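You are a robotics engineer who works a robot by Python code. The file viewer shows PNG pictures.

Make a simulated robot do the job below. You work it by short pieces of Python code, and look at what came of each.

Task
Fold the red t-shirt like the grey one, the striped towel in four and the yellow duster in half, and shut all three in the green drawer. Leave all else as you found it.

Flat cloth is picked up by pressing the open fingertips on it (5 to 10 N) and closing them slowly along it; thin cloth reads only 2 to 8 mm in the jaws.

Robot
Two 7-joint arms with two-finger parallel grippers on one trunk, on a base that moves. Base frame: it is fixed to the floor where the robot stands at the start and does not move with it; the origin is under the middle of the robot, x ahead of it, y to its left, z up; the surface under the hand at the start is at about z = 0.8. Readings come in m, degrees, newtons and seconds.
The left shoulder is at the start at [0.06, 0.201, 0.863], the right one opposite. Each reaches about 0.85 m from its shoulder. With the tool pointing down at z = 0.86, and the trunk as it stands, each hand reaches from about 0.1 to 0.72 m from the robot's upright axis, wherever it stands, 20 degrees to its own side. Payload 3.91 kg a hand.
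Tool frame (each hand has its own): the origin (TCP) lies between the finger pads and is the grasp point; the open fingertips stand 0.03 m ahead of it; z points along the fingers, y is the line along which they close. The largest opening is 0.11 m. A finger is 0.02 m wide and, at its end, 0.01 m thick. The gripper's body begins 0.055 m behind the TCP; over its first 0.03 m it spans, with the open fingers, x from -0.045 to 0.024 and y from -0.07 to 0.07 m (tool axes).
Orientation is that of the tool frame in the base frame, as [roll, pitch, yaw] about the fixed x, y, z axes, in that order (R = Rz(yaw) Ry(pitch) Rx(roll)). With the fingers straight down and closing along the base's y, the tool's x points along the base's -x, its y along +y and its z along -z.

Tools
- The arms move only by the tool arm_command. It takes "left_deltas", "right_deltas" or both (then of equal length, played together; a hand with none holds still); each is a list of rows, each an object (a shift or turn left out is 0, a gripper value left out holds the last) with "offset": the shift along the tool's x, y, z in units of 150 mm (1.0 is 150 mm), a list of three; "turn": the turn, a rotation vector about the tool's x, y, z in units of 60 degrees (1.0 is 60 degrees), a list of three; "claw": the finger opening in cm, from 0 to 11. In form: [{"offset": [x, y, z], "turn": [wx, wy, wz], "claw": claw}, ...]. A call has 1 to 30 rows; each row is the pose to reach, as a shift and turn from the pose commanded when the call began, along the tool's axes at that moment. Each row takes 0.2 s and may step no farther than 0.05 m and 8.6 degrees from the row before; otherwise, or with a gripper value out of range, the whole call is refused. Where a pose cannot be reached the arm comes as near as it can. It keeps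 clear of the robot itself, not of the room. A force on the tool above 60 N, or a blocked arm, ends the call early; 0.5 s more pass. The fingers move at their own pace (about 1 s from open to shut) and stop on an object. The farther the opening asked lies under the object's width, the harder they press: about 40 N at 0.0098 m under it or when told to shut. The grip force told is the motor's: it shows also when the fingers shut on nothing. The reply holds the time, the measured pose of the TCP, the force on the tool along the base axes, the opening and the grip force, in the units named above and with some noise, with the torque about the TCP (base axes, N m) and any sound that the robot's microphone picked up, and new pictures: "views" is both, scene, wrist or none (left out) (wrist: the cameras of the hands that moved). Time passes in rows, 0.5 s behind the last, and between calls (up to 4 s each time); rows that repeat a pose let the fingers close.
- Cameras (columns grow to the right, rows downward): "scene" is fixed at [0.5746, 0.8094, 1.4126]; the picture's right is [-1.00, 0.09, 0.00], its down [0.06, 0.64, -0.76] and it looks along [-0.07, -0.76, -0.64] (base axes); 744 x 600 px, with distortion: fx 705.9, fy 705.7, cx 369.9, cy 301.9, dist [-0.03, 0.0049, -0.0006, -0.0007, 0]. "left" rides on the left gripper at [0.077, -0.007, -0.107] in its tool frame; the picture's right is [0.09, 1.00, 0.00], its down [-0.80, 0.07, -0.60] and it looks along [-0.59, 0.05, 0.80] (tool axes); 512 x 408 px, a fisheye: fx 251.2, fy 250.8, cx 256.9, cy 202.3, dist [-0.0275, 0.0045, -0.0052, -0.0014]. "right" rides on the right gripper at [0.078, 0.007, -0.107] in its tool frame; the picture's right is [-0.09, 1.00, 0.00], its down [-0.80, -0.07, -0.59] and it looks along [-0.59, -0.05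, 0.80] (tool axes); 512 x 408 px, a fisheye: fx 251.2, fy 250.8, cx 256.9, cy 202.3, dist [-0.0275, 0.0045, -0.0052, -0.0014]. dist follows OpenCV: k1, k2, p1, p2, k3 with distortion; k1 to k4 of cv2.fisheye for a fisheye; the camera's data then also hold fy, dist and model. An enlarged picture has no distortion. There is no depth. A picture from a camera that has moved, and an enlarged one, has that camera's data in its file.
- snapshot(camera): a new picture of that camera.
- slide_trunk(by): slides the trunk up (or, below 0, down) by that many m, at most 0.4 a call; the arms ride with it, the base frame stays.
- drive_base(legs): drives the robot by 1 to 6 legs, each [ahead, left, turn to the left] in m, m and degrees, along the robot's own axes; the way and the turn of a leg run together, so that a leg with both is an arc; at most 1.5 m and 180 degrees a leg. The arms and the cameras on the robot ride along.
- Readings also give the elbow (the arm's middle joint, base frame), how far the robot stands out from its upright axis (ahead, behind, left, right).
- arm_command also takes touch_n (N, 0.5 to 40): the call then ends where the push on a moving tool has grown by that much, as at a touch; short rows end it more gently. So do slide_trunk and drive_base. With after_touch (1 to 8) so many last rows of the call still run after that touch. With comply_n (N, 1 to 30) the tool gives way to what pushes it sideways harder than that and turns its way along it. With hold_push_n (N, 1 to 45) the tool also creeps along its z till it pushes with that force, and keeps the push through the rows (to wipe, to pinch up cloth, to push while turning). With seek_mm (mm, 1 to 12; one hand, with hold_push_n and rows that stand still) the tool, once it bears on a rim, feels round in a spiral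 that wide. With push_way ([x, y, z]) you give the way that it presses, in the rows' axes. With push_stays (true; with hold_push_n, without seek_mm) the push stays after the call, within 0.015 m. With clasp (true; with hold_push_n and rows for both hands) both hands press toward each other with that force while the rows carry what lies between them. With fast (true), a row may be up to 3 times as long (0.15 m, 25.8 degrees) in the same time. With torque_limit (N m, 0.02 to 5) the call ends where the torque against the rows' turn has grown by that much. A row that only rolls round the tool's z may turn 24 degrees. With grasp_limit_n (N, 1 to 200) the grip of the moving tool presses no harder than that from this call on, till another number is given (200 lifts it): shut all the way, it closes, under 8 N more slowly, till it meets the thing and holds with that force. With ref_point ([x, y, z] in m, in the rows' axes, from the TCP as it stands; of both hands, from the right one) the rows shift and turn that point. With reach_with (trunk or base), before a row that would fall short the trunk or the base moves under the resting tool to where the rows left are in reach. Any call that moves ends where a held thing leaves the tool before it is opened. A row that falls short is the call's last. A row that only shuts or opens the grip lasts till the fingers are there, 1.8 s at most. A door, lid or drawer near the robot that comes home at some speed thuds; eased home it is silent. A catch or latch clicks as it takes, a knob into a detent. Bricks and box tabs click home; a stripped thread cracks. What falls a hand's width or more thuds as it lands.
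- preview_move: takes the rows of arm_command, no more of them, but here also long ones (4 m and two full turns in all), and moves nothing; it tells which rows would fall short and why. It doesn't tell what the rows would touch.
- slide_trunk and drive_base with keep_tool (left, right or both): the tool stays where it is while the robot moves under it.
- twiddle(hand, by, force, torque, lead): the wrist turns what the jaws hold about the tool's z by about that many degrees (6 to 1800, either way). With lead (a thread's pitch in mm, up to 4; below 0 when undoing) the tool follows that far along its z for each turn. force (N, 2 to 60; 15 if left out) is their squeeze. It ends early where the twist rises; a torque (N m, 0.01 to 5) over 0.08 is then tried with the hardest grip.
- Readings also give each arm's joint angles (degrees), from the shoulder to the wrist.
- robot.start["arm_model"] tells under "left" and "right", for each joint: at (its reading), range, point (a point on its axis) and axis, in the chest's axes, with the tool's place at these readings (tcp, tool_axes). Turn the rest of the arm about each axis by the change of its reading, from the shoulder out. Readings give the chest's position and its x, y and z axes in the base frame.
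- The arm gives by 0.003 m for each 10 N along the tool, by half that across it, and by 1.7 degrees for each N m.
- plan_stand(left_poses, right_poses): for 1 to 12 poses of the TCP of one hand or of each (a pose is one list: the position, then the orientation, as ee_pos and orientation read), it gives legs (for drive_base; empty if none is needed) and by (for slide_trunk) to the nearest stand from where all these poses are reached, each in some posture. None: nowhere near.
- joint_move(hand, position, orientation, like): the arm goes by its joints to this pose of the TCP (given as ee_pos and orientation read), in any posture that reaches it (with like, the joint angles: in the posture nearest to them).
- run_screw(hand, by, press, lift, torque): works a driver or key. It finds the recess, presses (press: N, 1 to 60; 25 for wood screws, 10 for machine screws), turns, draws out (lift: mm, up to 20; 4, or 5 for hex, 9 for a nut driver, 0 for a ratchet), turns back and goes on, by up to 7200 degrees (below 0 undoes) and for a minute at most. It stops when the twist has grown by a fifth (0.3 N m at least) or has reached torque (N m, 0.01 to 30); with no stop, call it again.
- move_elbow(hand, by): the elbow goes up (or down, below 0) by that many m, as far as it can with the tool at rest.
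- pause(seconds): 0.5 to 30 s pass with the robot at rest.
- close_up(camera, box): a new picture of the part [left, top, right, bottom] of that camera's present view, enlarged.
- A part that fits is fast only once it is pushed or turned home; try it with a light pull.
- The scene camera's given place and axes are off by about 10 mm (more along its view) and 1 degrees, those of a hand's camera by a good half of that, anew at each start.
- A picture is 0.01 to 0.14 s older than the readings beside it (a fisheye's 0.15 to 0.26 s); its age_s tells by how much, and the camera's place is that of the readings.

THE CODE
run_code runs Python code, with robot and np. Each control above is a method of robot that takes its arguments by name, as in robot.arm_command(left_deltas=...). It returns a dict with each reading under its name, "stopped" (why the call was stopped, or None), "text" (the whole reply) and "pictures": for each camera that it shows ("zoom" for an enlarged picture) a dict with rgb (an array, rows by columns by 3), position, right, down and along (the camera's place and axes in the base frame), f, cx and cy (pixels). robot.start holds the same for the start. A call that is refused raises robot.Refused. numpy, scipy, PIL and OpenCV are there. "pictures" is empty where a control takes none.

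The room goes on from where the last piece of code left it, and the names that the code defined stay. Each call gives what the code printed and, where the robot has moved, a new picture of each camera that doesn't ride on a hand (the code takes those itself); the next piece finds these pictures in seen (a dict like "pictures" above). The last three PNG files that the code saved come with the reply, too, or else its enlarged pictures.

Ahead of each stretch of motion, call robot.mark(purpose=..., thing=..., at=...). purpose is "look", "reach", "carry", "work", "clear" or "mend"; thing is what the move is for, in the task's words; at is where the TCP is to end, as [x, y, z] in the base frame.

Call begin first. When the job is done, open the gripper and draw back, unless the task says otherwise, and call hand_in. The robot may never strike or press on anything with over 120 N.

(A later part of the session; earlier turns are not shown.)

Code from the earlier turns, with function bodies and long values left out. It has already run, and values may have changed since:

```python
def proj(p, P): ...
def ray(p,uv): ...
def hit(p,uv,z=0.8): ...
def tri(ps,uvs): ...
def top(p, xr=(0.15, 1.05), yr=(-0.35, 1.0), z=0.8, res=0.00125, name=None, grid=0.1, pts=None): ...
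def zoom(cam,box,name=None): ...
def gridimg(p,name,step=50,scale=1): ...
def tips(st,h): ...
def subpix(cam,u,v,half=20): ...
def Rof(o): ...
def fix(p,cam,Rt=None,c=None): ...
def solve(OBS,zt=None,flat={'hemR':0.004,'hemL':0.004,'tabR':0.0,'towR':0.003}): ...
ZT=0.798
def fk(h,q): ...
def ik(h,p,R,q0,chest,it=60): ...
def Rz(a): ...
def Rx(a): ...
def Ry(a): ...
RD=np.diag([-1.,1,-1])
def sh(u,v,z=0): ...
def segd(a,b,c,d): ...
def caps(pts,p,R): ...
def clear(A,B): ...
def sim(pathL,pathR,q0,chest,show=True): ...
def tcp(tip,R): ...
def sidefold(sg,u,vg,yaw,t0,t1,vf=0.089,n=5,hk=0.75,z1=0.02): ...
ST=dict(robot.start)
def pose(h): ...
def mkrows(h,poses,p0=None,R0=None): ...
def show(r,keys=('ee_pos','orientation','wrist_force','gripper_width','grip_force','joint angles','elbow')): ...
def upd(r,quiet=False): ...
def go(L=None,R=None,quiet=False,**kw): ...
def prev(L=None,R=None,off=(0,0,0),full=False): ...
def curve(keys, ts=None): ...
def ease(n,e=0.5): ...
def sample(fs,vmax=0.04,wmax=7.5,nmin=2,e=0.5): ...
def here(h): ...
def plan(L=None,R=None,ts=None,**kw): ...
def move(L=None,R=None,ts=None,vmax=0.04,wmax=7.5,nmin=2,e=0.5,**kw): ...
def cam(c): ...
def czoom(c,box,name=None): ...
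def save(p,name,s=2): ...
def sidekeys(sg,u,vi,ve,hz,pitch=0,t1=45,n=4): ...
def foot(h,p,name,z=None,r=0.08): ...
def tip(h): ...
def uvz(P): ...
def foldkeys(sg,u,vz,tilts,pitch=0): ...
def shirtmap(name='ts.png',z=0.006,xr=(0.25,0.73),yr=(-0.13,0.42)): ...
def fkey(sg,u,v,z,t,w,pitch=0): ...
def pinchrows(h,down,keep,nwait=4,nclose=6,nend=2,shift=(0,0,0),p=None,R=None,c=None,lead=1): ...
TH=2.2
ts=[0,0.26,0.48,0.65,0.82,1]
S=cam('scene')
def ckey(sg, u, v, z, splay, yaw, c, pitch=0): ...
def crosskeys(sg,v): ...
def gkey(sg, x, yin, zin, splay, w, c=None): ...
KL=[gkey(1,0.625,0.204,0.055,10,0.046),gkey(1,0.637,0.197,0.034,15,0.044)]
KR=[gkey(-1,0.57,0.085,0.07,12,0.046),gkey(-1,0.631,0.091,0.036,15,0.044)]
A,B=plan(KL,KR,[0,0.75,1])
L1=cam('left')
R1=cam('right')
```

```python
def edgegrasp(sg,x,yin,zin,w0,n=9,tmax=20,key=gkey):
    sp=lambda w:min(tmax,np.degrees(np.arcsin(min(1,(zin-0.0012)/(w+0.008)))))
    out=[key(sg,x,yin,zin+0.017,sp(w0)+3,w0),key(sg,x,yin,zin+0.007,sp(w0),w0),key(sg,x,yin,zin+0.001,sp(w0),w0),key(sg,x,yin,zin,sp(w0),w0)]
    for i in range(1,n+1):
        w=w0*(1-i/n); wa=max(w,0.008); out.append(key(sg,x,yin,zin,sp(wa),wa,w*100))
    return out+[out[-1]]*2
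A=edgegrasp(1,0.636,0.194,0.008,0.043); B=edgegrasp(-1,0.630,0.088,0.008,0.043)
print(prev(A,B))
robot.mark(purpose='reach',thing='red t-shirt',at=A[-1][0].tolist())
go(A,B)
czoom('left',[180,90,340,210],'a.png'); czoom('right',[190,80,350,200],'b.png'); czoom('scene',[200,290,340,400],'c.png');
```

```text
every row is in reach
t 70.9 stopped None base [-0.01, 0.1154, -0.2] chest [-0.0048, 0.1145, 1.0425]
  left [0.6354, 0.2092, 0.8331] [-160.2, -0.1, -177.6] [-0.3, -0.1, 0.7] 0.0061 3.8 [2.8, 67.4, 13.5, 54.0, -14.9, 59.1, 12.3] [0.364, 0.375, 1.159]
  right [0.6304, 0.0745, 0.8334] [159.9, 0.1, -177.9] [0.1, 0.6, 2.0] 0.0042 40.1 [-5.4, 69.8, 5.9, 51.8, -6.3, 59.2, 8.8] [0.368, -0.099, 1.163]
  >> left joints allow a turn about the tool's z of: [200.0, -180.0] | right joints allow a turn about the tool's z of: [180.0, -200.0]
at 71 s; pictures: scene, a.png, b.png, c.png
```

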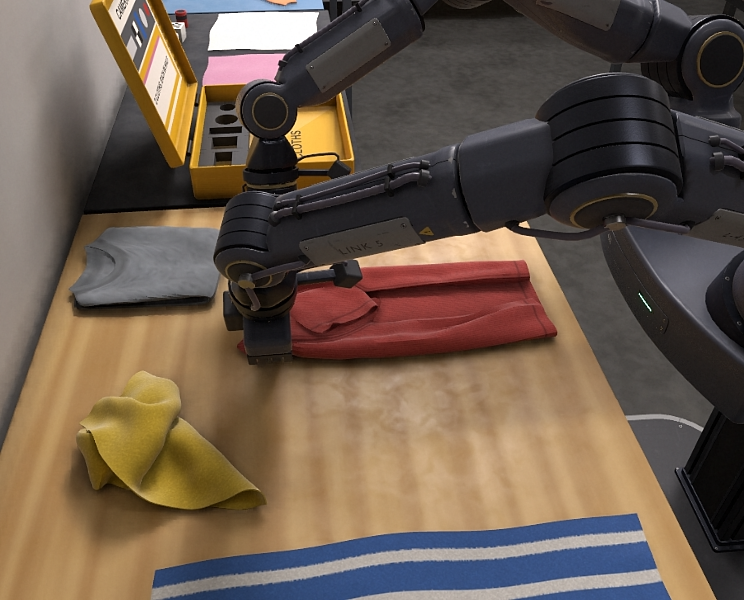

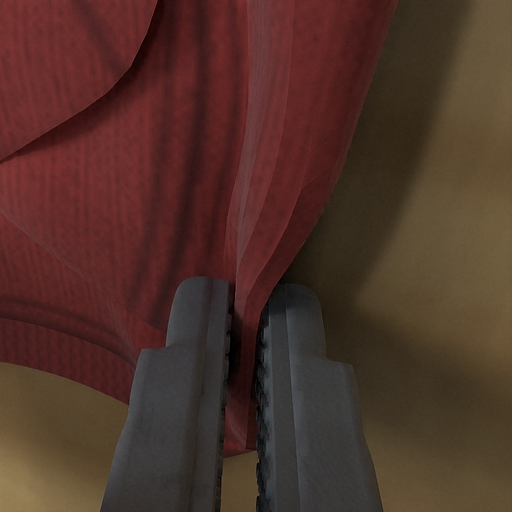

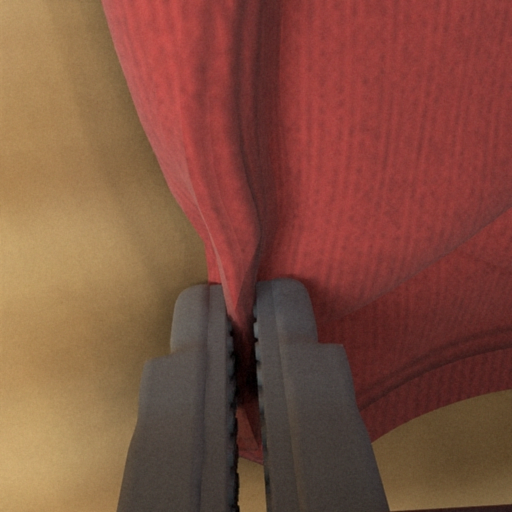

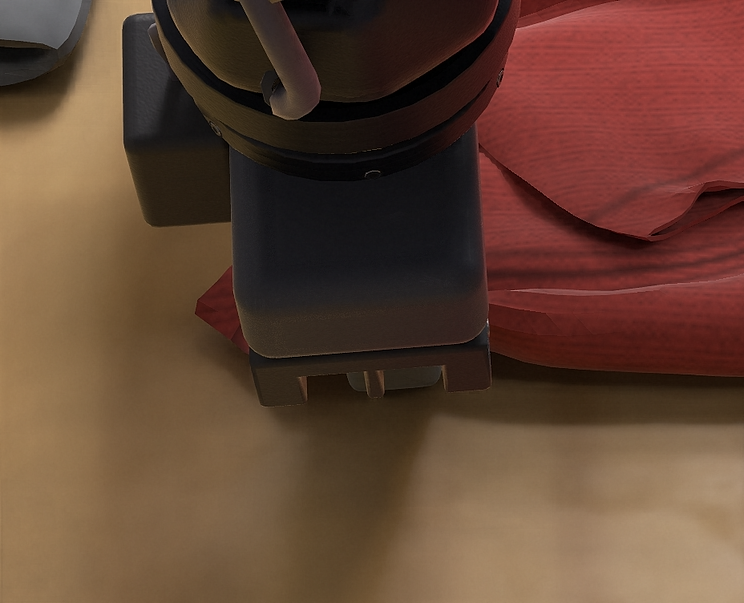

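```python
tl,tr=uvz(tip('left')),uvz(tip('right')); print(tl,tr)
def crosskeys(sg,t0,uend):
    u0,v=t0[0],t0[1]; f=lambda u: uend+(u-0.03)/(0.348-0.03)*(u0-uend)
    return [ckey(sg,f(u),v+sg*dv,z,sp,yw,0) for u,z,sp,yw,dv in((0.325,0.055,26,26,0.002),(0.255,0.11,34,62,0.004),(0.17,0.12,38,100,0.004),(0.09,0.088,38,140,0.004),(0.03,0.038,38,176,0.003))]
KL=crosskeys(1,tl,0.028); KR=crosskeys(-1,tr,0.034)
A,B=plan(KL,KR,vmax=0.03,wmax=8.3,e=0.1); print(len(A),prev(A[:30],B[:30]))
robot.mark(purpose='work',thing='red t-shirt',at=KL[-1][0].tolist())
move(KL,KR,vmax=0.03,wmax=8.3,e=0.1,grasp_limit_n=35)
L1=cam('left');R1=cam('right'); save(L1,'l.png'); save(R1,'r.png'); czoom('scene',[370,230,600,400],'c.png');
```

```text
[0.34969061 0.04315266 0.00687362] [ 0.33960442 -0.07078417  0.00722722]
26 every row is in reach
t 76.6 stopped None base [-0.01, 0.1154, -0.2] chest [-0.0062, 0.1144, 1.0426]
  left [0.3134, 0.2088, 0.8596] [141.6, 2.5, 5.1] [0.1, -0.3, 0.2] 0.0036 39.6 [54.8, 51.1, 58.9, 133.6, -58.5, 27.8, -126.8] [0.204, 0.59, 1.169]
  right [0.3249, 0.0516, 0.8585] [-142.1, 2.6, -1.0] [0.2, -0.4, -0.6] 0.0042 39.9 [41.5, 49.5, 50.9, 129.7, -50.0, 24.3, -132.3] [0.245, -0.322, 1.191]
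  >> left joints allow a turn about the tool's z of: [60.0, -360.0] | right joints allow a turn about the tool's z of: [360.0, -60.0]
at 77 s; pictures: scene, l.png, r.png, c.png
```

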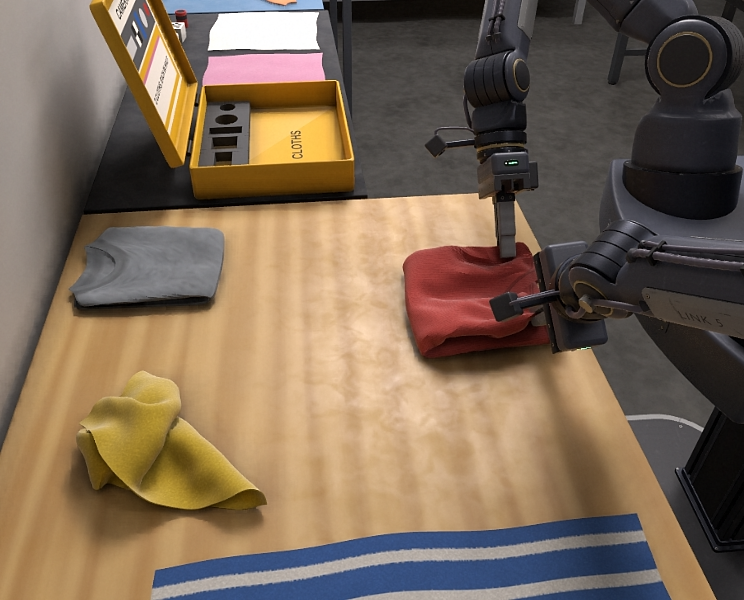

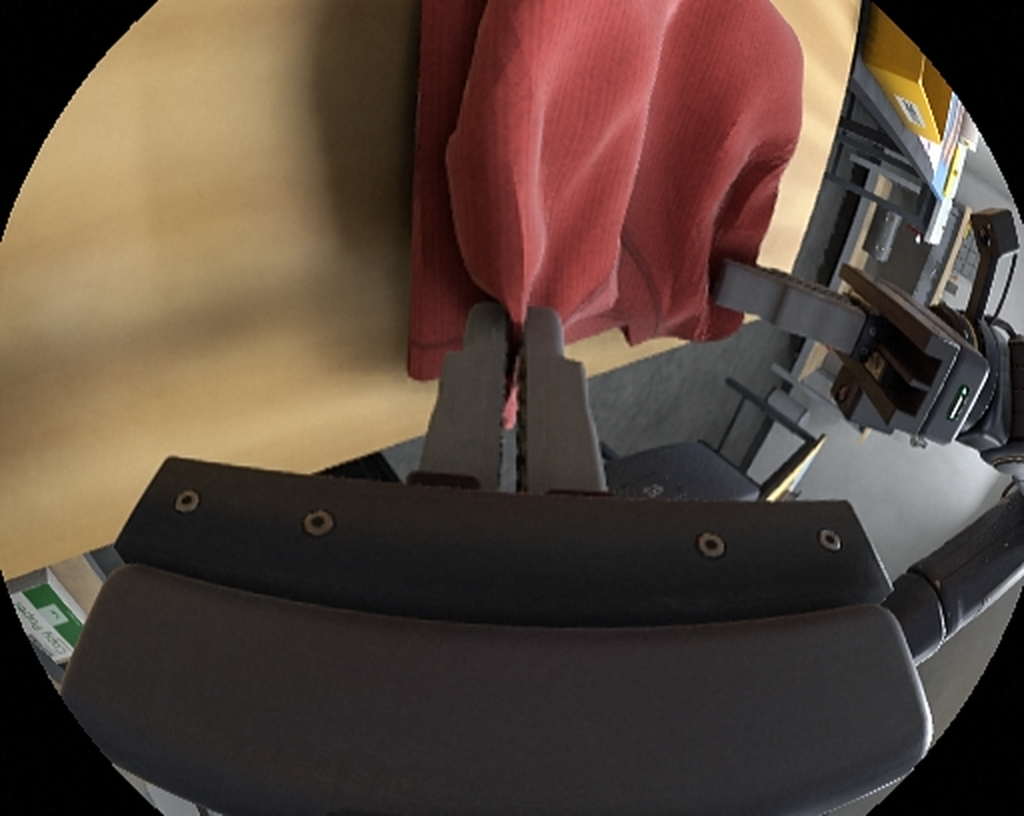

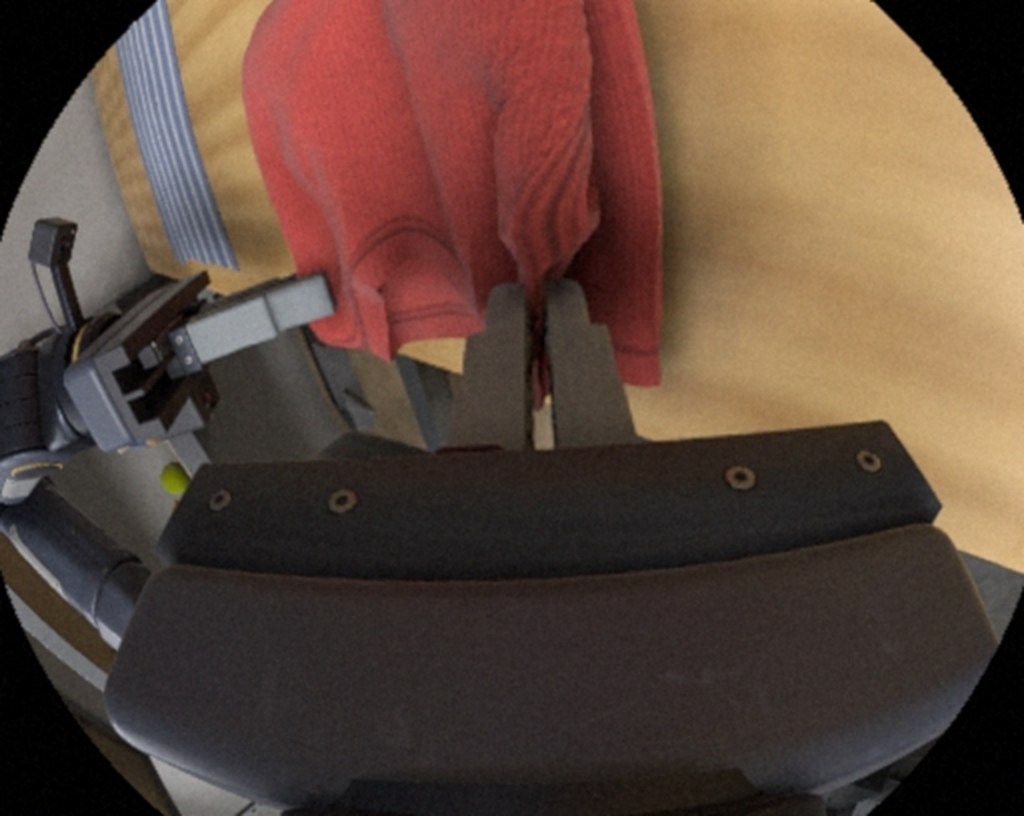

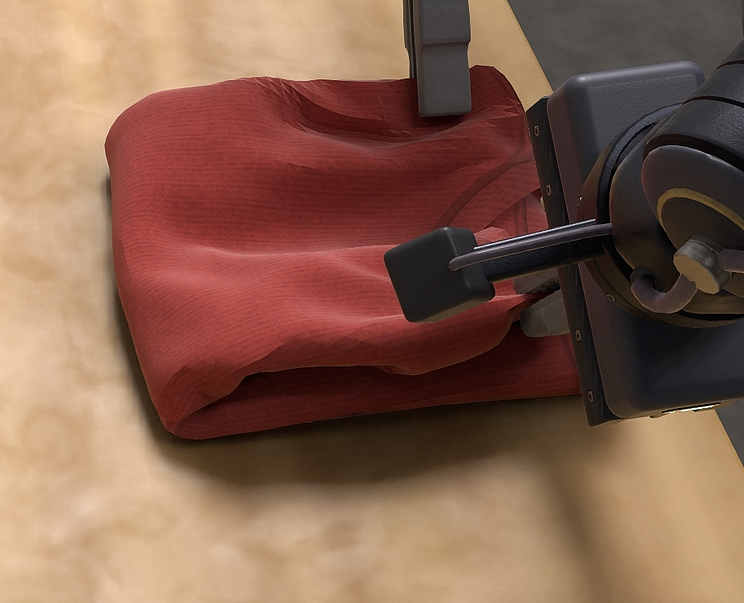

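```python
tl,tr=uvz(tip('left')),uvz(tip('right')); print(tl,tr)
def relkeys(sg,t):
    u,v=t[0],t[1]+sg*0.008
    k0=ckey(sg,u,v,0.030,38,178,0); out=[ckey(sg,u,t[1]+sg*0.005,0.035,38,177,0),k0]
    up=k0[1][:,1]*np.sign(k0[1][2,1])
    out+=[(k0[0]+up*w/2,k0[1],w*100+0.3) for w in(0.008,0.018,0.026)]
    k=out[-1]
    out+=[(k[0]+[0,sg*0.012,0.005],k[1],3.0),(k[0]+[0,sg*0.022,0.016],k[1],3.0)]
    a=ckey(sg,u+0.008,v+sg*0.022,0.08,31,175,3.4); b=ckey(sg,u+0.025,v+sg*0.02,0.105,24,172,3.8); c=ckey(sg,u+0.045,v+sg*0.02,0.12,17,170,4.0)
    return out+[a,b,c]
A=relkeys(1,tl);B=relkeys(-1,tr)
sim([k[:2] for k in A[::2]+A[-1:]],[k[:2] for k in B[::2]+B[-1:]],{h:ST[h+'_joint angles'] for h in('left','right')},np.array(ST['chest position']));
```

```text
[0.02784495 0.04661363 0.03811157] [ 0.03333988 -0.07378974  0.03685185]
L [  56   51   59  133  -59   28 -128] 0.0 [0.2  0.59 1.17] R [  43   50   51  129  -50   25 -134] 0.0 [ 0.24 -0.33  1.19] clr 0.121 (3, 3)
L [  56   52   58  133  -60   28 -129] 0.0 [0.2  0.59 1.16] R [  43   51   51  129  -51   25 -135] 0.0 [ 0.24 -0.33  1.18] clr 0.121 (3, 3)
L [  54   51   58  134  -60   28 -127] 0.0 [0.21 0.59 1.17] R [  41   50   51  129  -51   25 -133] 0.0 [ 0.25 -0.32  1.19] clr 0.107 (3, 3)
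L [  62   50   66  133  -54   33 -134] 0.0 [0.18 0.6  1.17] R [  49   48   58  130  -46   30 -139] 0.0 [ 0.22 -0.34  1.19] clr 0.15 (3, 3)
L [  51   37   70  127  -45   46 -122] 0.0 [0.18 0.56 1.24] R [  36   36   59  123  -40   44 -126] 0.0 [ 0.21 -0.29  1.26] clr 0.111 (3, 3)
L [  42   35   67  121  -45   54 -116] 0.0 [0.2  0.53 1.26] R [  27   35   56  117  -41   52 -120] 0.0 [ 0.22 -0.27  1.27] clr 0.084 (3, 3)
at 77 s; pictures: none, as the robot has not moved
```

```python
robot.mark(purpose='clear',thing='red t-shirt',at=A[-1][0].tolist())
go(A,B,grasp_limit_n=200)
L1=cam('left');R1=cam('right'); save(L1,'l.png'); save(R1,'r.png'); czoom('scene',[370,220,600,400],'c.png');
```

```text
t 80.2 stopped None base [-0.01, 0.1154, -0.2] chest [-0.0061, 0.1144, 1.0426]
  left [0.3575, 0.2282, 0.9453] [163.5, 2.9, 11.8] [0.0, -0.3, 0.0] 0.0384 0.0 [41.1, 34.6, 66.5, 121.5, -45.1, 53.6, -115.8] [0.197, 0.53, 1.261]
  right [0.3706, 0.0356, 0.9473] [-163.4, 2.8, -7.6] [0.1, -0.5, -0.2] 0.0412 0.1 [27.7, 34.6, 56.3, 117.1, -40.9, 51.8, -119.6] [0.222, -0.266, 1.274]
  >> left joints allow a turn about the tool's z of: [70.0, -360.0] | right joints allow a turn about the tool's z of: [360.0, -70.0]
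at 80 s; pictures: scene, l.png, r.png, c.png
```

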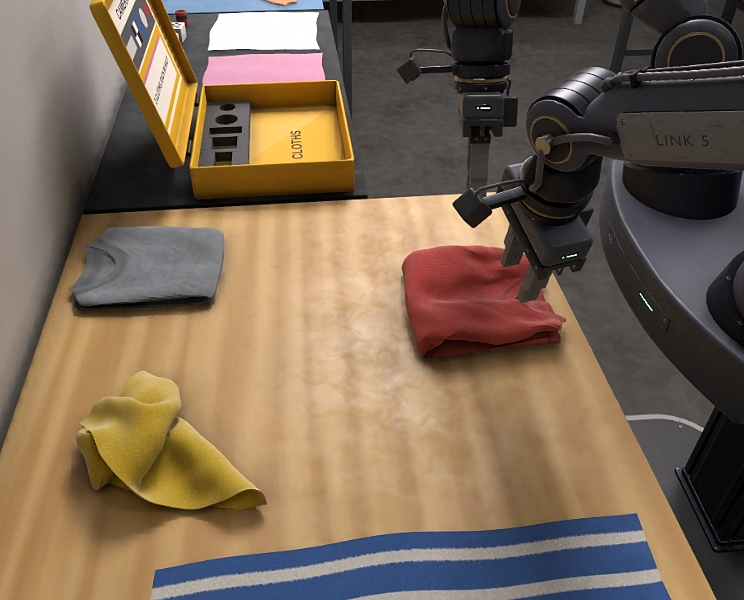

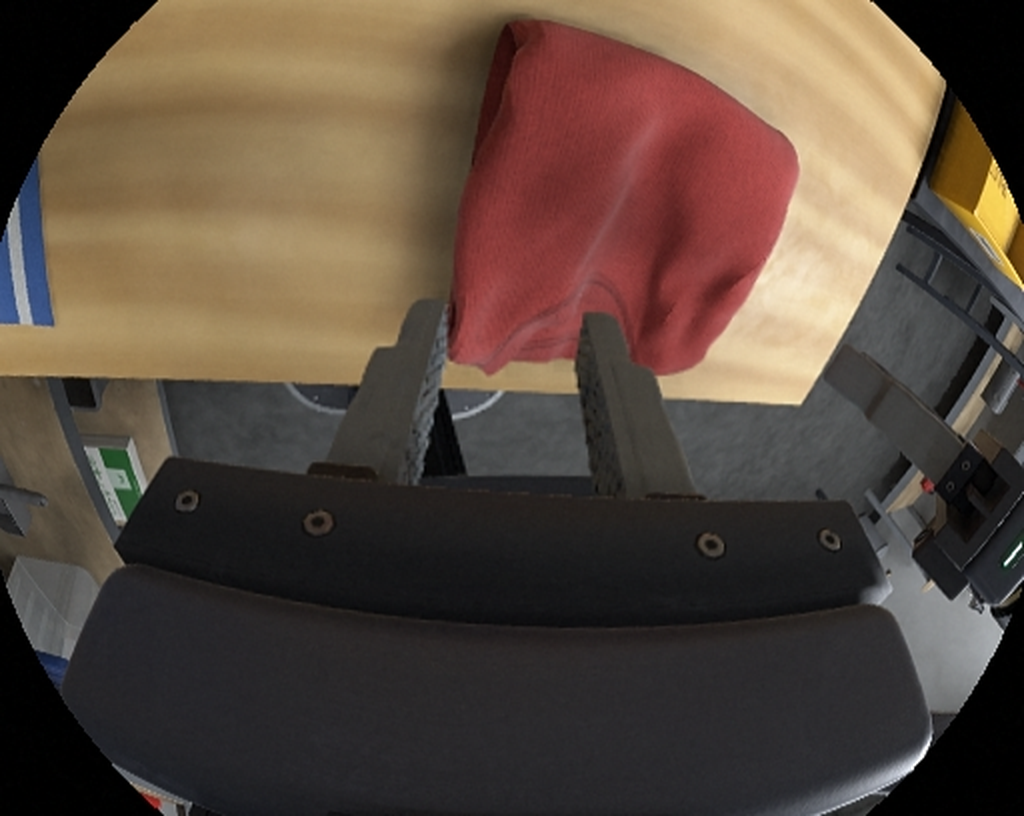

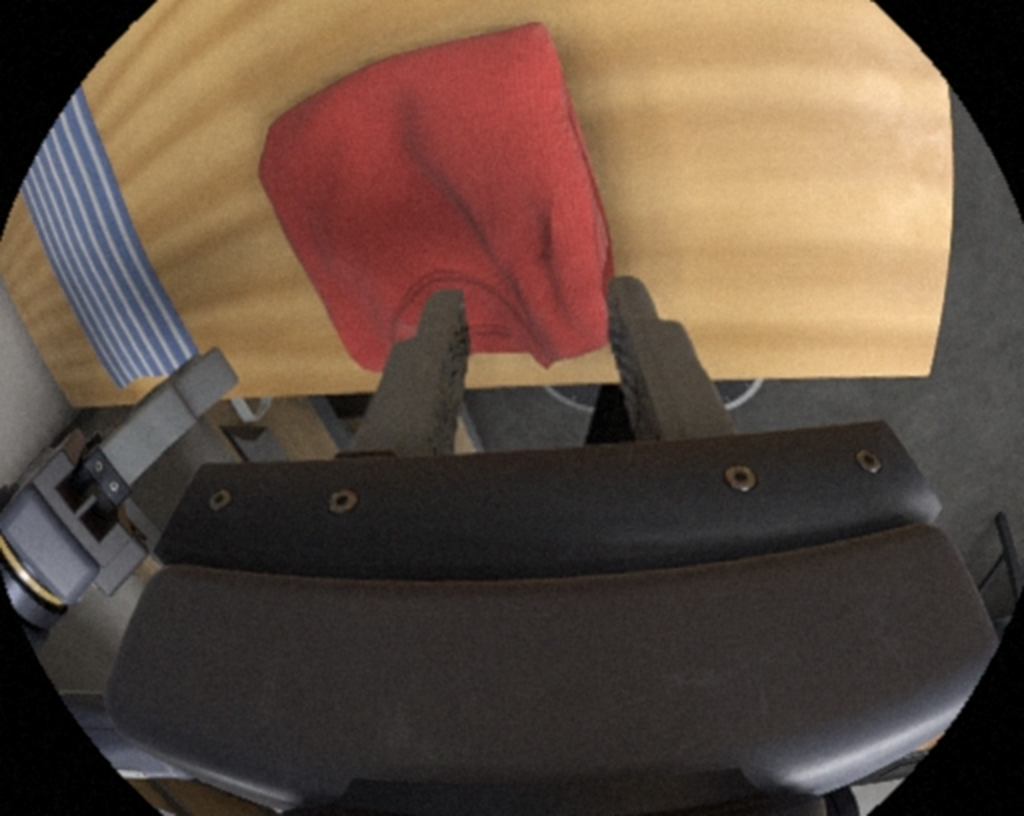

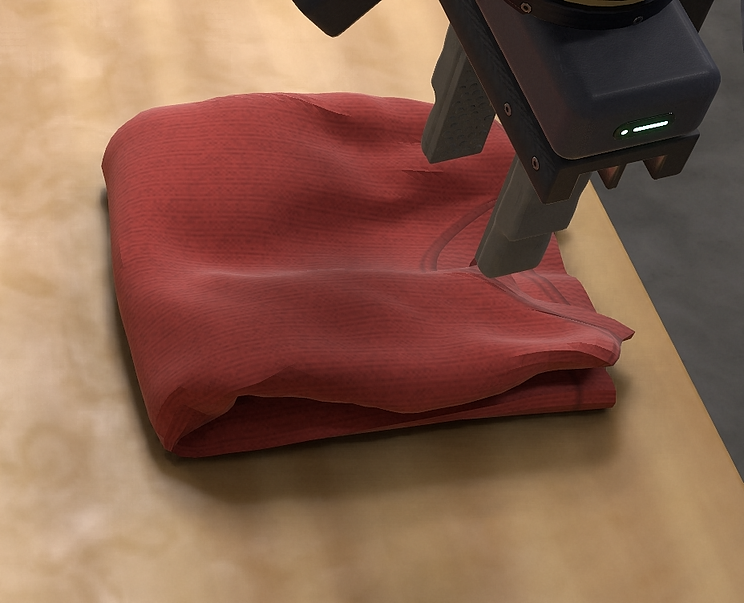

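```python
top(L1,xr=(0.22,0.55),yr=(0.0,0.3),z=ZT+0.025,res=0.0005,grid=0.05,name='a.png')
def shelfclr(C):
    # shelf: x<0.21, y>0.685
    m=9
    for a,b,r in C:
        P=a+np.linspace(0,1,20)[:,None]*(b-a)
        d=np.hypot(np.maximum(P[:,0]-0.21,0),np.maximum(0.685-P[:,1],0))-r; m=min(m,d.min())
    return m
def sim2(A,B,q0,chest,hd=0,show=1):
    q={h:np.array(q0[h],float) for h in q0}; Rb=Rz(hd); chest=np.array(chest); worst=[9,9,0]
    n=len(A or B)
    for i in range(n):
        C={};E={}
        for h,K in(('left',A),('right',B)):
            if K is None:
                t,R,pts,_=fk(h,q[h]); p=Rb@t+chest; R=Rb@R; E[h]=0
            else:
                p,R=K[i][:2]
                q[h],E[h],pts=ik(h,Rb.T@(p-chest),Rb.T@R,q[h],np.zeros(3))
            pts=pts@Rb.T+chest; C[h]=caps(pts,np.array(p),R); E[h+'e']=pts[3]
        c=clear(C['left'],C['right']); s=shelfclr(C['left']); worst=[min(worst[0],c[0]),min(worst[1],s),max(worst[2],E['left'],E['right'])]
        if show and (i%show==0 or i==n-1): print('L',np.round(q['left']).astype(int),round(E['left'],3),np.round(E['lefte'],2),'R',np.round(q['right']).astype(int),round(E['right'],3),np.round(E['righte'],2),'clr',round(c[0],3),c[1:],'shelf',round(s,3))
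    print('  worst arm-arm %.3f shelf %.3f ik %.3f'%tuple(worst)); return q
def QN(): return {h:ST[h+'_joint angles'] for h in('left','right')}
def tkey(tipP,pitch=0,lean=0,yaw=0,c=0,head=0):
    # pitch>0: body leans toward -x (after head); lean>0: body leans toward -y
    R=Rz(head)@Ry(-pitch)@Rx(lean)@Rz(yaw)@RD
    return (tcp(np.array(tipP)+[0,0,ZT],R),R,c)
for bx,by,hd in((-0.015,0.28,0),(-0.015,0.28,12),(-0.015,0.30,20)):
    print(bx,by,hd)
    KL=[tkey([0.70,0.735,0.003],25,0,0,head=5),tkey([0.65,0.73,0.10],18,5,-40),tkey([0.5,0.72,0.17],0,10,-90),tkey([0.36,0.71,0.10],-12,12,-140),tkey([0.285,0.70,0.02],-20,12,-180)]
    KR=[tkey([0.715,0.50,0.003],35,0,0,head=5),tkey([0.665,0.50,0.10],25,15,40),tkey([0.51,0.50,0.17],0,25,90),tkey([0.375,0.495,0.10],-12,25,140),tkey([0.30,0.49,0.02],-20,25,180)]
    sim2(KL,KR,{'left':[5,50,5,78,-30,54,18],'right':[-30,60,0,60,-15,60,40]},[bx+0.004,by,1.0426],hd)
```

```text
-0.015 0.28 0
L [ 28  65  13  43 -28  43 -10] 0.0 [0.32 0.66 1.13] R [-35 103 -14   8 -25  51  42] 0.023 [0.32 0.28 1.04] clr 0.077 (3, 3) shelf 0.018
L [ 27  51  17  53 -37  56 -46] 0.0 [0.28 0.67 1.2 ] R [-34  85   2  23 -22  55  -4] 0.0 [0.33 0.25 1.14] clr 0.113 (3, 3) shelf -0.001
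L [ 31  32  23  74 -43  74 -90] 0.0 [0.2  0.67 1.28] R [-28  64  21  54 -17  62 -45] 0.0 [0.32 0.16 1.23] clr 0.157 (2, 2) shelf -0.04
L [  43   25   28  102  -50   69 -132] 0.0 [0.15 0.68 1.3 ] R [-21  62  33  81 -24  49 -79] 0.0 [0.33 0.12 1.23] clr 0.107 (3, 3) shelf -0.051
L [  49   32   27  113  -60   64 -162] 0.0 [0.16 0.71 1.27] R [ -15   72   39   92  -35   40 -109] 0.0 [0.36 0.12 1.17] clr 0.082 (3, 3) shelf -0.06
  worst arm-arm 0.077 shelf -0.060 ik 0.023
-0.015 0.28 12
L [ 12  81  15  18 -29  55 -14] 0.0 [0.31 0.64 1.07] R [-28  91 -17  27 -29  45  49] 0.0 [0.35 0.3  1.09] clr 0.077 (3, 3) shelf 0.024
L [ 11  64  16  36 -36  63 -49] 0.0 [0.27 0.65 1.17] R [-24  69   1  48 -29  44   5] 0.0 [0.36 0.23 1.2 ] clr 0.113 (3, 3) shelf 0.001
L [ 13  42  20  63 -44  78 -91] 0.0 [0.19 0.67 1.26] R [-14  54  26  68 -23  56 -38] 0.0 [0.35 0.14 1.25] clr 0.157 (2, 2) shelf -0.04
L [  24   34   24   94  -51   73 -131] 0.0 [0.14 0.69 1.28] R [ -7  55  37  92 -30  45 -71] 0.0 [0.37 0.12 1.23] clr 0.107 (3, 3) shelf -0.06
L [  31   40   25  106  -59   69 -162] 0.0 [0.15 0.72 1.25] R [ -1  66  41 102 -43  36 -99] 0.0 [0.4  0.12 1.17] clr 0.082 (3, 3) shelf -0.06
  worst arm-arm 0.077 shelf -0.060 ik 0.000
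-0.015 0.3 20
L [  1  91  16   5 -30  60 -14] 0.011 [0.29 0.63 1.04] R [-24  79 -23  49 -29  33  55] 0.0 [0.36 0.33 1.15] clr 0.077 (3, 3) shelf 0.023
L [ -1  74  15  21 -35  69 -51] 0.0 [0.27 0.64 1.13] R [-15  59   0  63 -32  38   9] 0.0 [0.37 0.24 1.23] clr 0.113 (3, 3) shelf 0.005
L [  0  50  17  56 -43  81 -90] 0.0 [0.19 0.67 1.25] R [ -2  45  28  80 -25  52 -36] 0.0 [0.36 0.14 1.27] clr 0.157 (2, 2) shelf -0.043
L [  11   41   22   89  -50   76 -129] 0.0 [0.14 0.7  1.27] R [  6  48  39 102 -32  41 -69] 0.0 [0.38 0.12 1.25] clr 0.107 (3, 3) shelf -0.06
L [  18   46   24  101  -58   72 -160] 0.0 [0.14 0.73 1.24] R [ 10  60  41 111 -47  31 -95] 0.0 [0.42 0.13 1.19] clr 0.082 (3, 3) shelf -0.06
  worst arm-arm 0.077 shelf -0.060 ik 0.011
at 80 s; pictures: a.png
```

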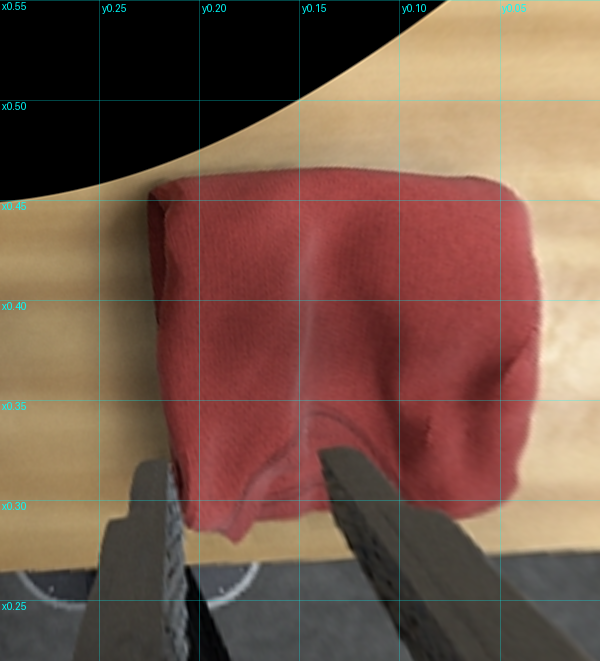

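```python
def swivel(h,q,by):
    q=np.array(q,float); t0,R0,p0,_=fk(h,q); z0=p0[3][2]
    for i in range(150):
        t,R,pts,axs=fk(h,q); J=np.vstack([np.cross(axs,t-pts).T,axs.T]); n=np.linalg.svd(J)[2][-1]
        g=sum(n[k]*np.cross(axs[k],pts[3]-pts[k])[2] for k in range(3))
        if abs(g)<0.004 or abs(pts[3][2]-z0)>=abs(by): break
        q,_,_=ik(h,t0,R0,q+np.sign(g*by)*n*1.0,np.zeros(3))
    return q
def dense(k0,K,ts=None,**kw): return sample([curve([k0]+K,ts)],**kw)[0]
def dense2(a0,A,b0,B,ts=None,**kw): return sample([curve([a0]+A,ts),curve([b0]+B,ts)],**kw)
def back(k,b1,h1):
    b0=np.r_[ST['robot x, y, heading'][:2],0]; M=Rz(ST['robot x, y, heading'][2]-h1)
    return (M@(k[0]-np.r_[b1,0])+b0,M@k[1],k[2])
for bx,by,hd in((-0.005,0.25,12),(-0.005,0.22,14)):
    print('=====',bx,by,hd)
    preL=tkey([0.60,0.68,0.14],30,0,0,3.6,head=12); preR=tkey([0.60,0.45,0.14],30,0,0,3.6,head=12)
    a=back(preL,(bx,by),hd); b=back(preR,(bx,by),hd)
    midL=ckey(1,0.22,0.16,0.14,8,85,4); midR=ckey(-1,0.2,-0.04,0.14,8,85,4)
    A,B=dense2(here('left'),[midL,a],here('right'),[midR,b])
    q=sim2(A,B,QN(),ST['chest position'],0,show=100); ch=[bx+0.004,by,1.0426]
    pkL=tkey([0.70,0.735,0.003],36,0,0,head=12); pkR=tkey([0.715,0.50,0.003],36,0,0,head=14)
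    A,B=dense2(preL,[pkL],preR,[pkR]); q=sim2(A,B,q,ch,hd,show=100)
    KL=[tkey([0.655,0.73,0.10],24,14,-32),tkey([0.51,0.72,0.17],2,28,-85),tkey([0.37,0.712,0.11],-15,30,-135),tkey([0.285,0.705,0.02],-25,28,-180)]
    KR=[tkey([0.67,0.50,0.10],24,15,48),tkey([0.52,0.495,0.17],2,28,95),tkey([0.385,0.49,0.11],-15,30,140),tkey([0.30,0.485,0.02],-25,28,180)]
    A,B=dense2(pkL,KL,pkR,KR); print(len(A)); sim2(A,B,q,ch,hd,show=7)
    print(' with elbow up at the pre-grasp'); q['left']=swivel('left',q['left'],0.2); sim2(A,B,q,ch,hd,show=7)
```

```text
===== -0.005 0.25 12
L [  41   35   65  120  -45   54 -114] 0.0 [0.2  0.53 1.26] R [  26   35   55  116  -41   52 -116] 0.0 [ 0.23 -0.26  1.27] clr 0.083 (3, 3) shelf 0.097
L [ 16  42  17  74 -42  39  15] 0.0 [0.27 0.46 1.26] R [-35  57  -5  69 -41  45  55] 0.0 [0.29 0.   1.27] clr 0.074 (3, 3) shelf 0.174
  worst arm-arm 0.074 shelf 0.097 ik 0.000
L [ 16  45  16  72 -42  37  14] 0.0 [0.21 0.65 1.25] R [-34  61  -5  66 -42  44  55] 0.0 [0.32 0.21 1.25] clr 0.074 (3, 3) shelf -0.023
L [ 20  71  19  43 -43  32   4] 0.0 [0.28 0.66 1.11] R [-26  90  -3  29 -42  42  45] 0.0 [0.37 0.26 1.09] clr 0.08 (3, 3) shelf 0.005
  worst arm-arm 0.074 shelf -0.024 ik 0.000
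44
L [ 19  71  19  42 -43  33   2] 0.0 [0.28 0.66 1.11] R [-25  89  -2  29 -42  42  43] 0.0 [0.37 0.26 1.1 ] clr 0.08 (3, 3) shelf 0.006
L [ 17  65  20  43 -47  45 -15] 0.0 [0.28 0.65 1.15] R [-24  81   6  35 -41  45  20] 0.0 [0.38 0.23 1.14] clr 0.087 (3, 3) shelf 0.009
L [ 13  56  20  49 -53  59 -41] 0.0 [0.26 0.64 1.2 ] R [-20  70  17  46 -38  50  -9] 0.0 [0.38 0.19 1.19] clr 0.114 (3, 3) shelf 0.007
L [ 10  42  18  72 -63  75 -73] 0.0 [0.2  0.63 1.27] R [-11  57  34  68 -32  54 -38] 0.0 [0.37 0.11 1.23] clr 0.099 (1, 2) shelf -0.001
L [  17   36   20   92  -64   78 -108] 0.0 [0.17 0.64 1.28] R [ -3  58  44  87 -34  46 -60] 0.0 [0.39 0.08 1.22] clr 0.092 (1, 3) shelf -0.017
L [  22   37   21  103  -68   76 -135] 0.0 [0.17 0.66 1.27] R [  0  66  48  96 -41  41 -79] 0.0 [0.41 0.08 1.17] clr 0.071 (1, 3) shelf -0.034
L [  25   43   20  107  -72   75 -152] 0.0 [0.18 0.67 1.24] R [  2  73  48  98 -48  39 -93] 0.0 [0.42 0.09 1.13] clr 0.062 (1, 3) shelf -0.049
L [  25   43   20  108  -73   75 -154] 0.0 [0.18 0.68 1.24] R [  2  74  48  98 -48  39 -95] 0.0 [0.43 0.09 1.13] clr 0.061 (1, 3) shelf -0.05
  worst arm-arm 0.061 shelf -0.050 ik 0.000
 with elbow up at the pre-grasp
L [  7  70 -17  42   8  29 -22] 0.0 [0.31 0.6  1.14] R [-25  89  -2  29 -42  42  43] 0.0 [0.37 0.26 1.1 ] clr 0.08 (3, 3) shelf 0.061
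L [  3  65 -20  43   0  39 -34] 0.0 [0.3  0.58 1.17] R [-24  81   6  35 -41  45  20] 0.0 [0.38 0.23 1.14] clr 0.087 (3, 3) shelf 0.07
L [ -4  57 -22  49 -12  51 -56] 0.0 [0.28 0.56 1.22] R [-20  70  17  46 -38  50  -9] 0.0 [0.38 0.19 1.19] clr 0.114 (3, 3) shelf 0.08
L [-15  43 -26  72 -33  61 -86] 0.0 [0.23 0.53 1.3 ] R [-11  57  34  68 -32  54 -38] 0.0 [0.37 0.11 1.23] clr 0.099 (1, 2) shelf 0.093
L [ -13   36  -22   92  -43   63 -120] 0.0 [0.19 0.55 1.32] R [ -3  58  44  87 -34  46 -60] 0.0 [0.39 0.08 1.22] clr 0.092 (1, 3) shelf 0.075
L [  -8   37  -19  103  -50   60 -145] 0.0 [0.2  0.57 1.31] R [  0  66  48  96 -41  41 -79] 0.0 [0.41 0.08 1.17] clr 0.071 (1, 3) shelf 0.059
L [  -3   42  -17  107  -55   57 -162] 0.0 [0.22 0.58 1.28] R [  2  73  48  98 -48  39 -93] 0.0 [0.42 0.09 1.13] clr 0.062 (1, 3) shelf 0.047
L [  -3   43  -17  108  -55   57 -164] 0.0 [0.22 0.58 1.28] R [  2  74  48  98 -48  39 -95] 0.0 [0.43 0.09 1.13] clr 0.061 (1, 3) shelf 0.046
  worst arm-arm 0.061 shelf 0.046 ik 0.000
===== -0.005 0.22 14
L [  41   35   66  121  -45   54 -114] 0.0 [0.2  0.53 1.26] R [  26   35   55  116  -41   52 -116] 0.0 [ 0.23 -0.26  1.27] clr 0.083 (3, 3) shelf 0.097
L [ 17  45  18  68 -40  41  10] 0.0 [0.28 0.46 1.24] R [-35  60  -5  64 -41  47  56] 0.0 [0.29 0.01 1.26] clr 0.074 (3, 3) shelf 0.173
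  worst arm-arm 0.074 shelf 0.097 ik 0.000
L [ 18  48  18  66 -41  39   9] 0.0 [0.2  0.63 1.23] R [-34  63  -5  61 -41  46  56] 0.0 [0.32 0.2  1.24] clr 0.074 (3, 3) shelf -0.006
L [ 19  76  22  32 -40  37  -5] 0.0 [0.28 0.63 1.08] R [-25  95  -2  18 -41  47  43] 0.0 [0.37 0.25 1.06] clr 0.08 (3, 3) shelf 0.025
  worst arm-arm 0.074 shelf -0.009 ik 0.000
44
L [ 19  76  22  32 -41  38  -7] 0.0 [0.28 0.63 1.09] R [-25  94  -1  19 -41  47  40] 0.0 [0.37 0.25 1.07] clr 0.08 (3, 3) shelf 0.026
L [ 16  70  22  33 -45  48 -22] 0.0 [0.28 0.62 1.12] R [-24  85   5  27 -39  49  19] 0.0 [0.37 0.23 1.12] clr 0.087 (3, 3) shelf 0.031
L [ 12  60  20  41 -51  62 -47] 0.0 [0.26 0.61 1.18] R [-22  72  15  41 -36  52  -9] 0.0 [0.38 0.18 1.18] clr 0.114 (3, 3) shelf 0.027
L [ 10  44  17  67 -62  74 -78] 0.0 [0.2  0.6  1.26] R [-14  59  31  64 -31  54 -37] 0.0 [0.38 0.11 1.23] clr 0.099 (1, 2) shelf 0.022
L [  17   38   19   87  -65   77 -113] 0.0 [0.16 0.62 1.28] R [ -6  59  41  83 -33  46 -60] 0.0 [0.39 0.08 1.22] clr 0.092 (1, 3) shelf 0.006
L [  22   39   19   99  -69   75 -139] 0.0 [0.16 0.64 1.26] R [ -3  66  46  92 -39  40 -79] 0.0 [0.41 0.08 1.18] clr 0.071 (1, 3) shelf -0.011
L [  25   43   18  103  -73   75 -157] 0.0 [0.17 0.65 1.24] R [ -1  74  47  95 -46  38 -93] 0.0 [0.43 0.09 1.13] clr 0.062 (1, 3) shelf -0.026
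L [  25   44   18  104  -73   75 -159] 0.0 [0.17 0.65 1.24] R [ -1  75  47  95 -46  38 -95] 0.0 [0.43 0.09 1.13] clr 0.061 (1, 3) shelf -0.027
  worst arm-arm 0.061 shelf -0.027 ik 0.000
 with elbow up at the pre-grasp
L [  9  75 -16  32   9  35 -23] 0.0 [0.3  0.58 1.11] R [-25  94  -1  19 -41  47  40] 0.0 [0.37 0.25 1.07] clr 0.08 (3, 3) shelf 0.074
L [  5  70 -19  33   1  44 -37] 0.0 [0.3  0.57 1.14] R [-24  85   5  27 -39  49  19] 0.0 [0.37 0.23 1.12] clr 0.087 (3, 3) shelf 0.083
L [ -2  61 -22  41 -10  55 -60] 0.0 [0.28 0.55 1.2 ] R [-22  72  15  41 -36  52  -9] 0.0 [0.38 0.18 1.18] clr 0.114 (3, 3) shelf 0.094
L [-13  45 -27  67 -31  61 -91] 0.0 [0.23 0.51 1.29] R [-14  59  31  64 -31  54 -37] 0.0 [0.38 0.11 1.23] clr 0.099 (1, 2) shelf 0.112
L [ -12   38  -23   87  -42   62 -125] 0.0 [0.19 0.53 1.31] R [ -6  59  41  83 -33  46 -60] 0.0 [0.39 0.08 1.22] clr 0.092 (1, 3) shelf 0.094
L [  -7   39  -20   99  -49   59 -150] 0.0 [0.19 0.54 1.3 ] R [ -3  66  46  92 -39  40 -79] 0.0 [0.41 0.08 1.18] clr 0.071 (1, 3) shelf 0.08
L [  -2   43  -18  103  -54   57 -167] 0.0 [0.21 0.56 1.28] R [ -1  74  47  95 -46  38 -93] 0.0 [0.43 0.09 1.13] clr 0.062 (1, 3) shelf 0.067
L [  -2   44  -18  104  -55   56 -168] 0.0 [0.22 0.56 1.27] R [ -1  75  47  95 -46  38 -95] 0.0 [0.43 0.09 1.13] clr 0.061 (1, 3) shelf 0.066
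  worst arm-arm 0.061 shelf 0.066 ik 0.000
at 80 s; pictures: none, as the robot has not moved
```

```python
bx,by,hd=-0.005,0.24,12
preL=tkey([0.59,0.68,0.15],32,0,0,3.7,head=8); preR=tkey([0.60,0.45,0.15],32,0,0,3.7,head=12)
a=back(preL,(bx,by),hd); b=back(preR,(bx,by),hd)
midL=ckey(1,0.22,0.16,0.15,8,85,4); midR=ckey(-1,0.2,-0.04,0.15,8,85,4)
A,B=plan([midL,a],[midR,b],vmax=0.045,wmax=8.4,e=0.1); print(len(A),prev(A,B))
robot.mark(purpose='reach',thing='striped towel',at=[0.68,0.73,0.83])
move([midL,a],[midR,b],vmax=0.045,wmax=8.4,e=0.1)
q=QN(); qs=swivel('left',q['left'],0.2); print(np.round(qs), fk('left',qs)[2][3]+ST['chest position'])
L1=cam('left'); save(L1,'l.png'); czoom('scene',[370,220,600,400],'c.png');
```

```text
23 every row is in reach
t 85.9 stopped None base [-0.01, 0.1154, -0.2] chest [-0.0053, 0.1154, 1.0427]
  left [0.6481, 0.4211, 0.9746] [-180.0, 32.0, 175.9] [-0.1, 0.0, 0.3] 0.0384 0.1 [20.1, 38.7, 19.6, 77.0, -39.6, 36.4, 8.0] [0.251, 0.474, 1.266]
  right [0.609, 0.1935, 0.9739] [179.6, 32.0, 179.8] [0.6, 0.0, -0.1] 0.038 0.0 [-36.8, 56.7, -5.6, 69.0, -42.1, 44.0, 57.1] [0.278, 0.008, 1.275]
  >> left joints allow a turn about the tool's z of: [190.0, -220.0] | right joints allow a turn about the tool's z of: [170.0, -240.0]
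[ -8.  40. -26.  77.  11.  32. -26.] [0.26760097 0.37683417 1.29777171]
at 86 s; pictures: scene, l.png, c.png
```

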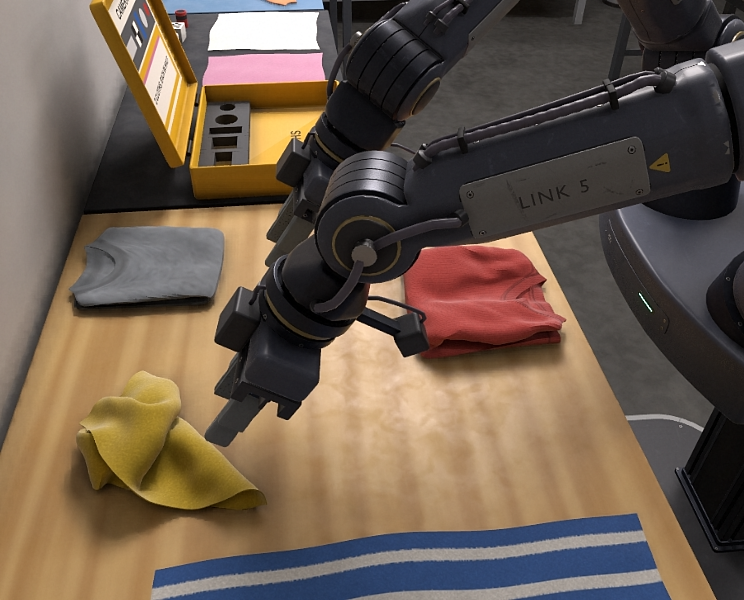

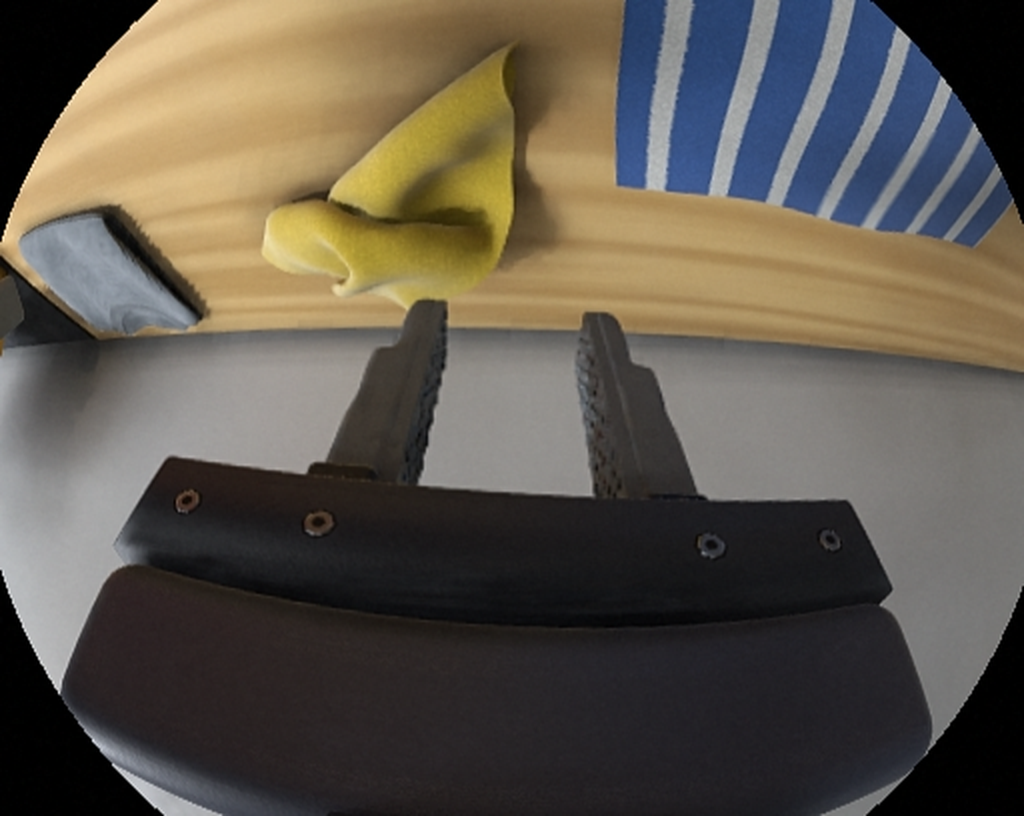

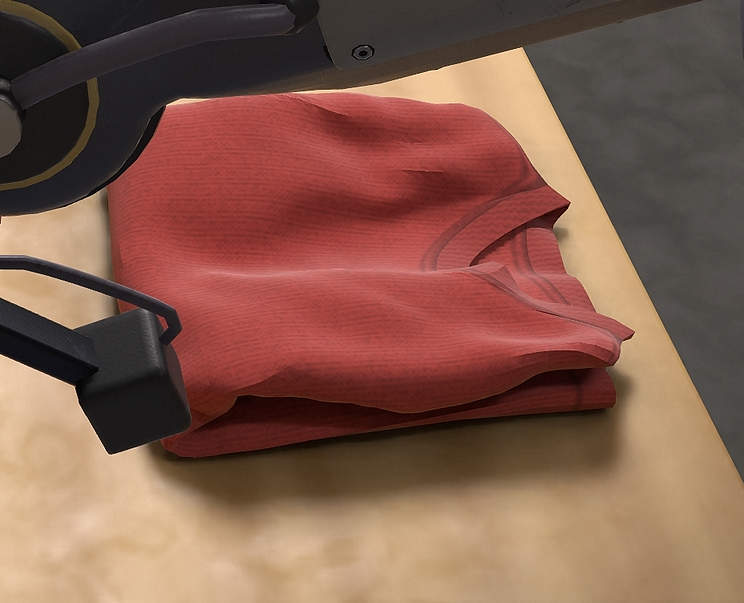

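```python
DL1=czoom('left',[115,10,285,165],'a.png'); R1=cam('right'); DR1=czoom('right',[230,20,450,200],'b.png')
print(hit(L1,[(308.5,92.5),(486,123.5)],ZT+0.003))
upd(robot.move_elbow(hand='left',by=0.03))
```

```text
[[0.7387 0.472  0.801 ]
 [0.7207 0.7667 0.801 ]]
t 87.1 stopped None base [-0.01, 0.1154, -0.2] chest [-0.0052, 0.1151, 1.0422]
  left [0.6481, 0.421, 0.9747] [-180.0, 32.0, 175.8] [0.1, -0.2, 0.0] 0.0384 0.1 [2.2, 37.7, -9.5, 76.9, -8.7, 31.5, -11.8] [0.259, 0.415, 1.291]
  right [0.6091, 0.1933, 0.9739] [179.6, 32.0, 179.8] [0.5, -0.2, -0.5] 0.038 0.0 [-36.8, 56.7, -5.5, 68.9, -42.1, 44.1, 57.0] [0.278, 0.008, 1.275]
at 87 s; pictures: scene, a.png, b.png
```

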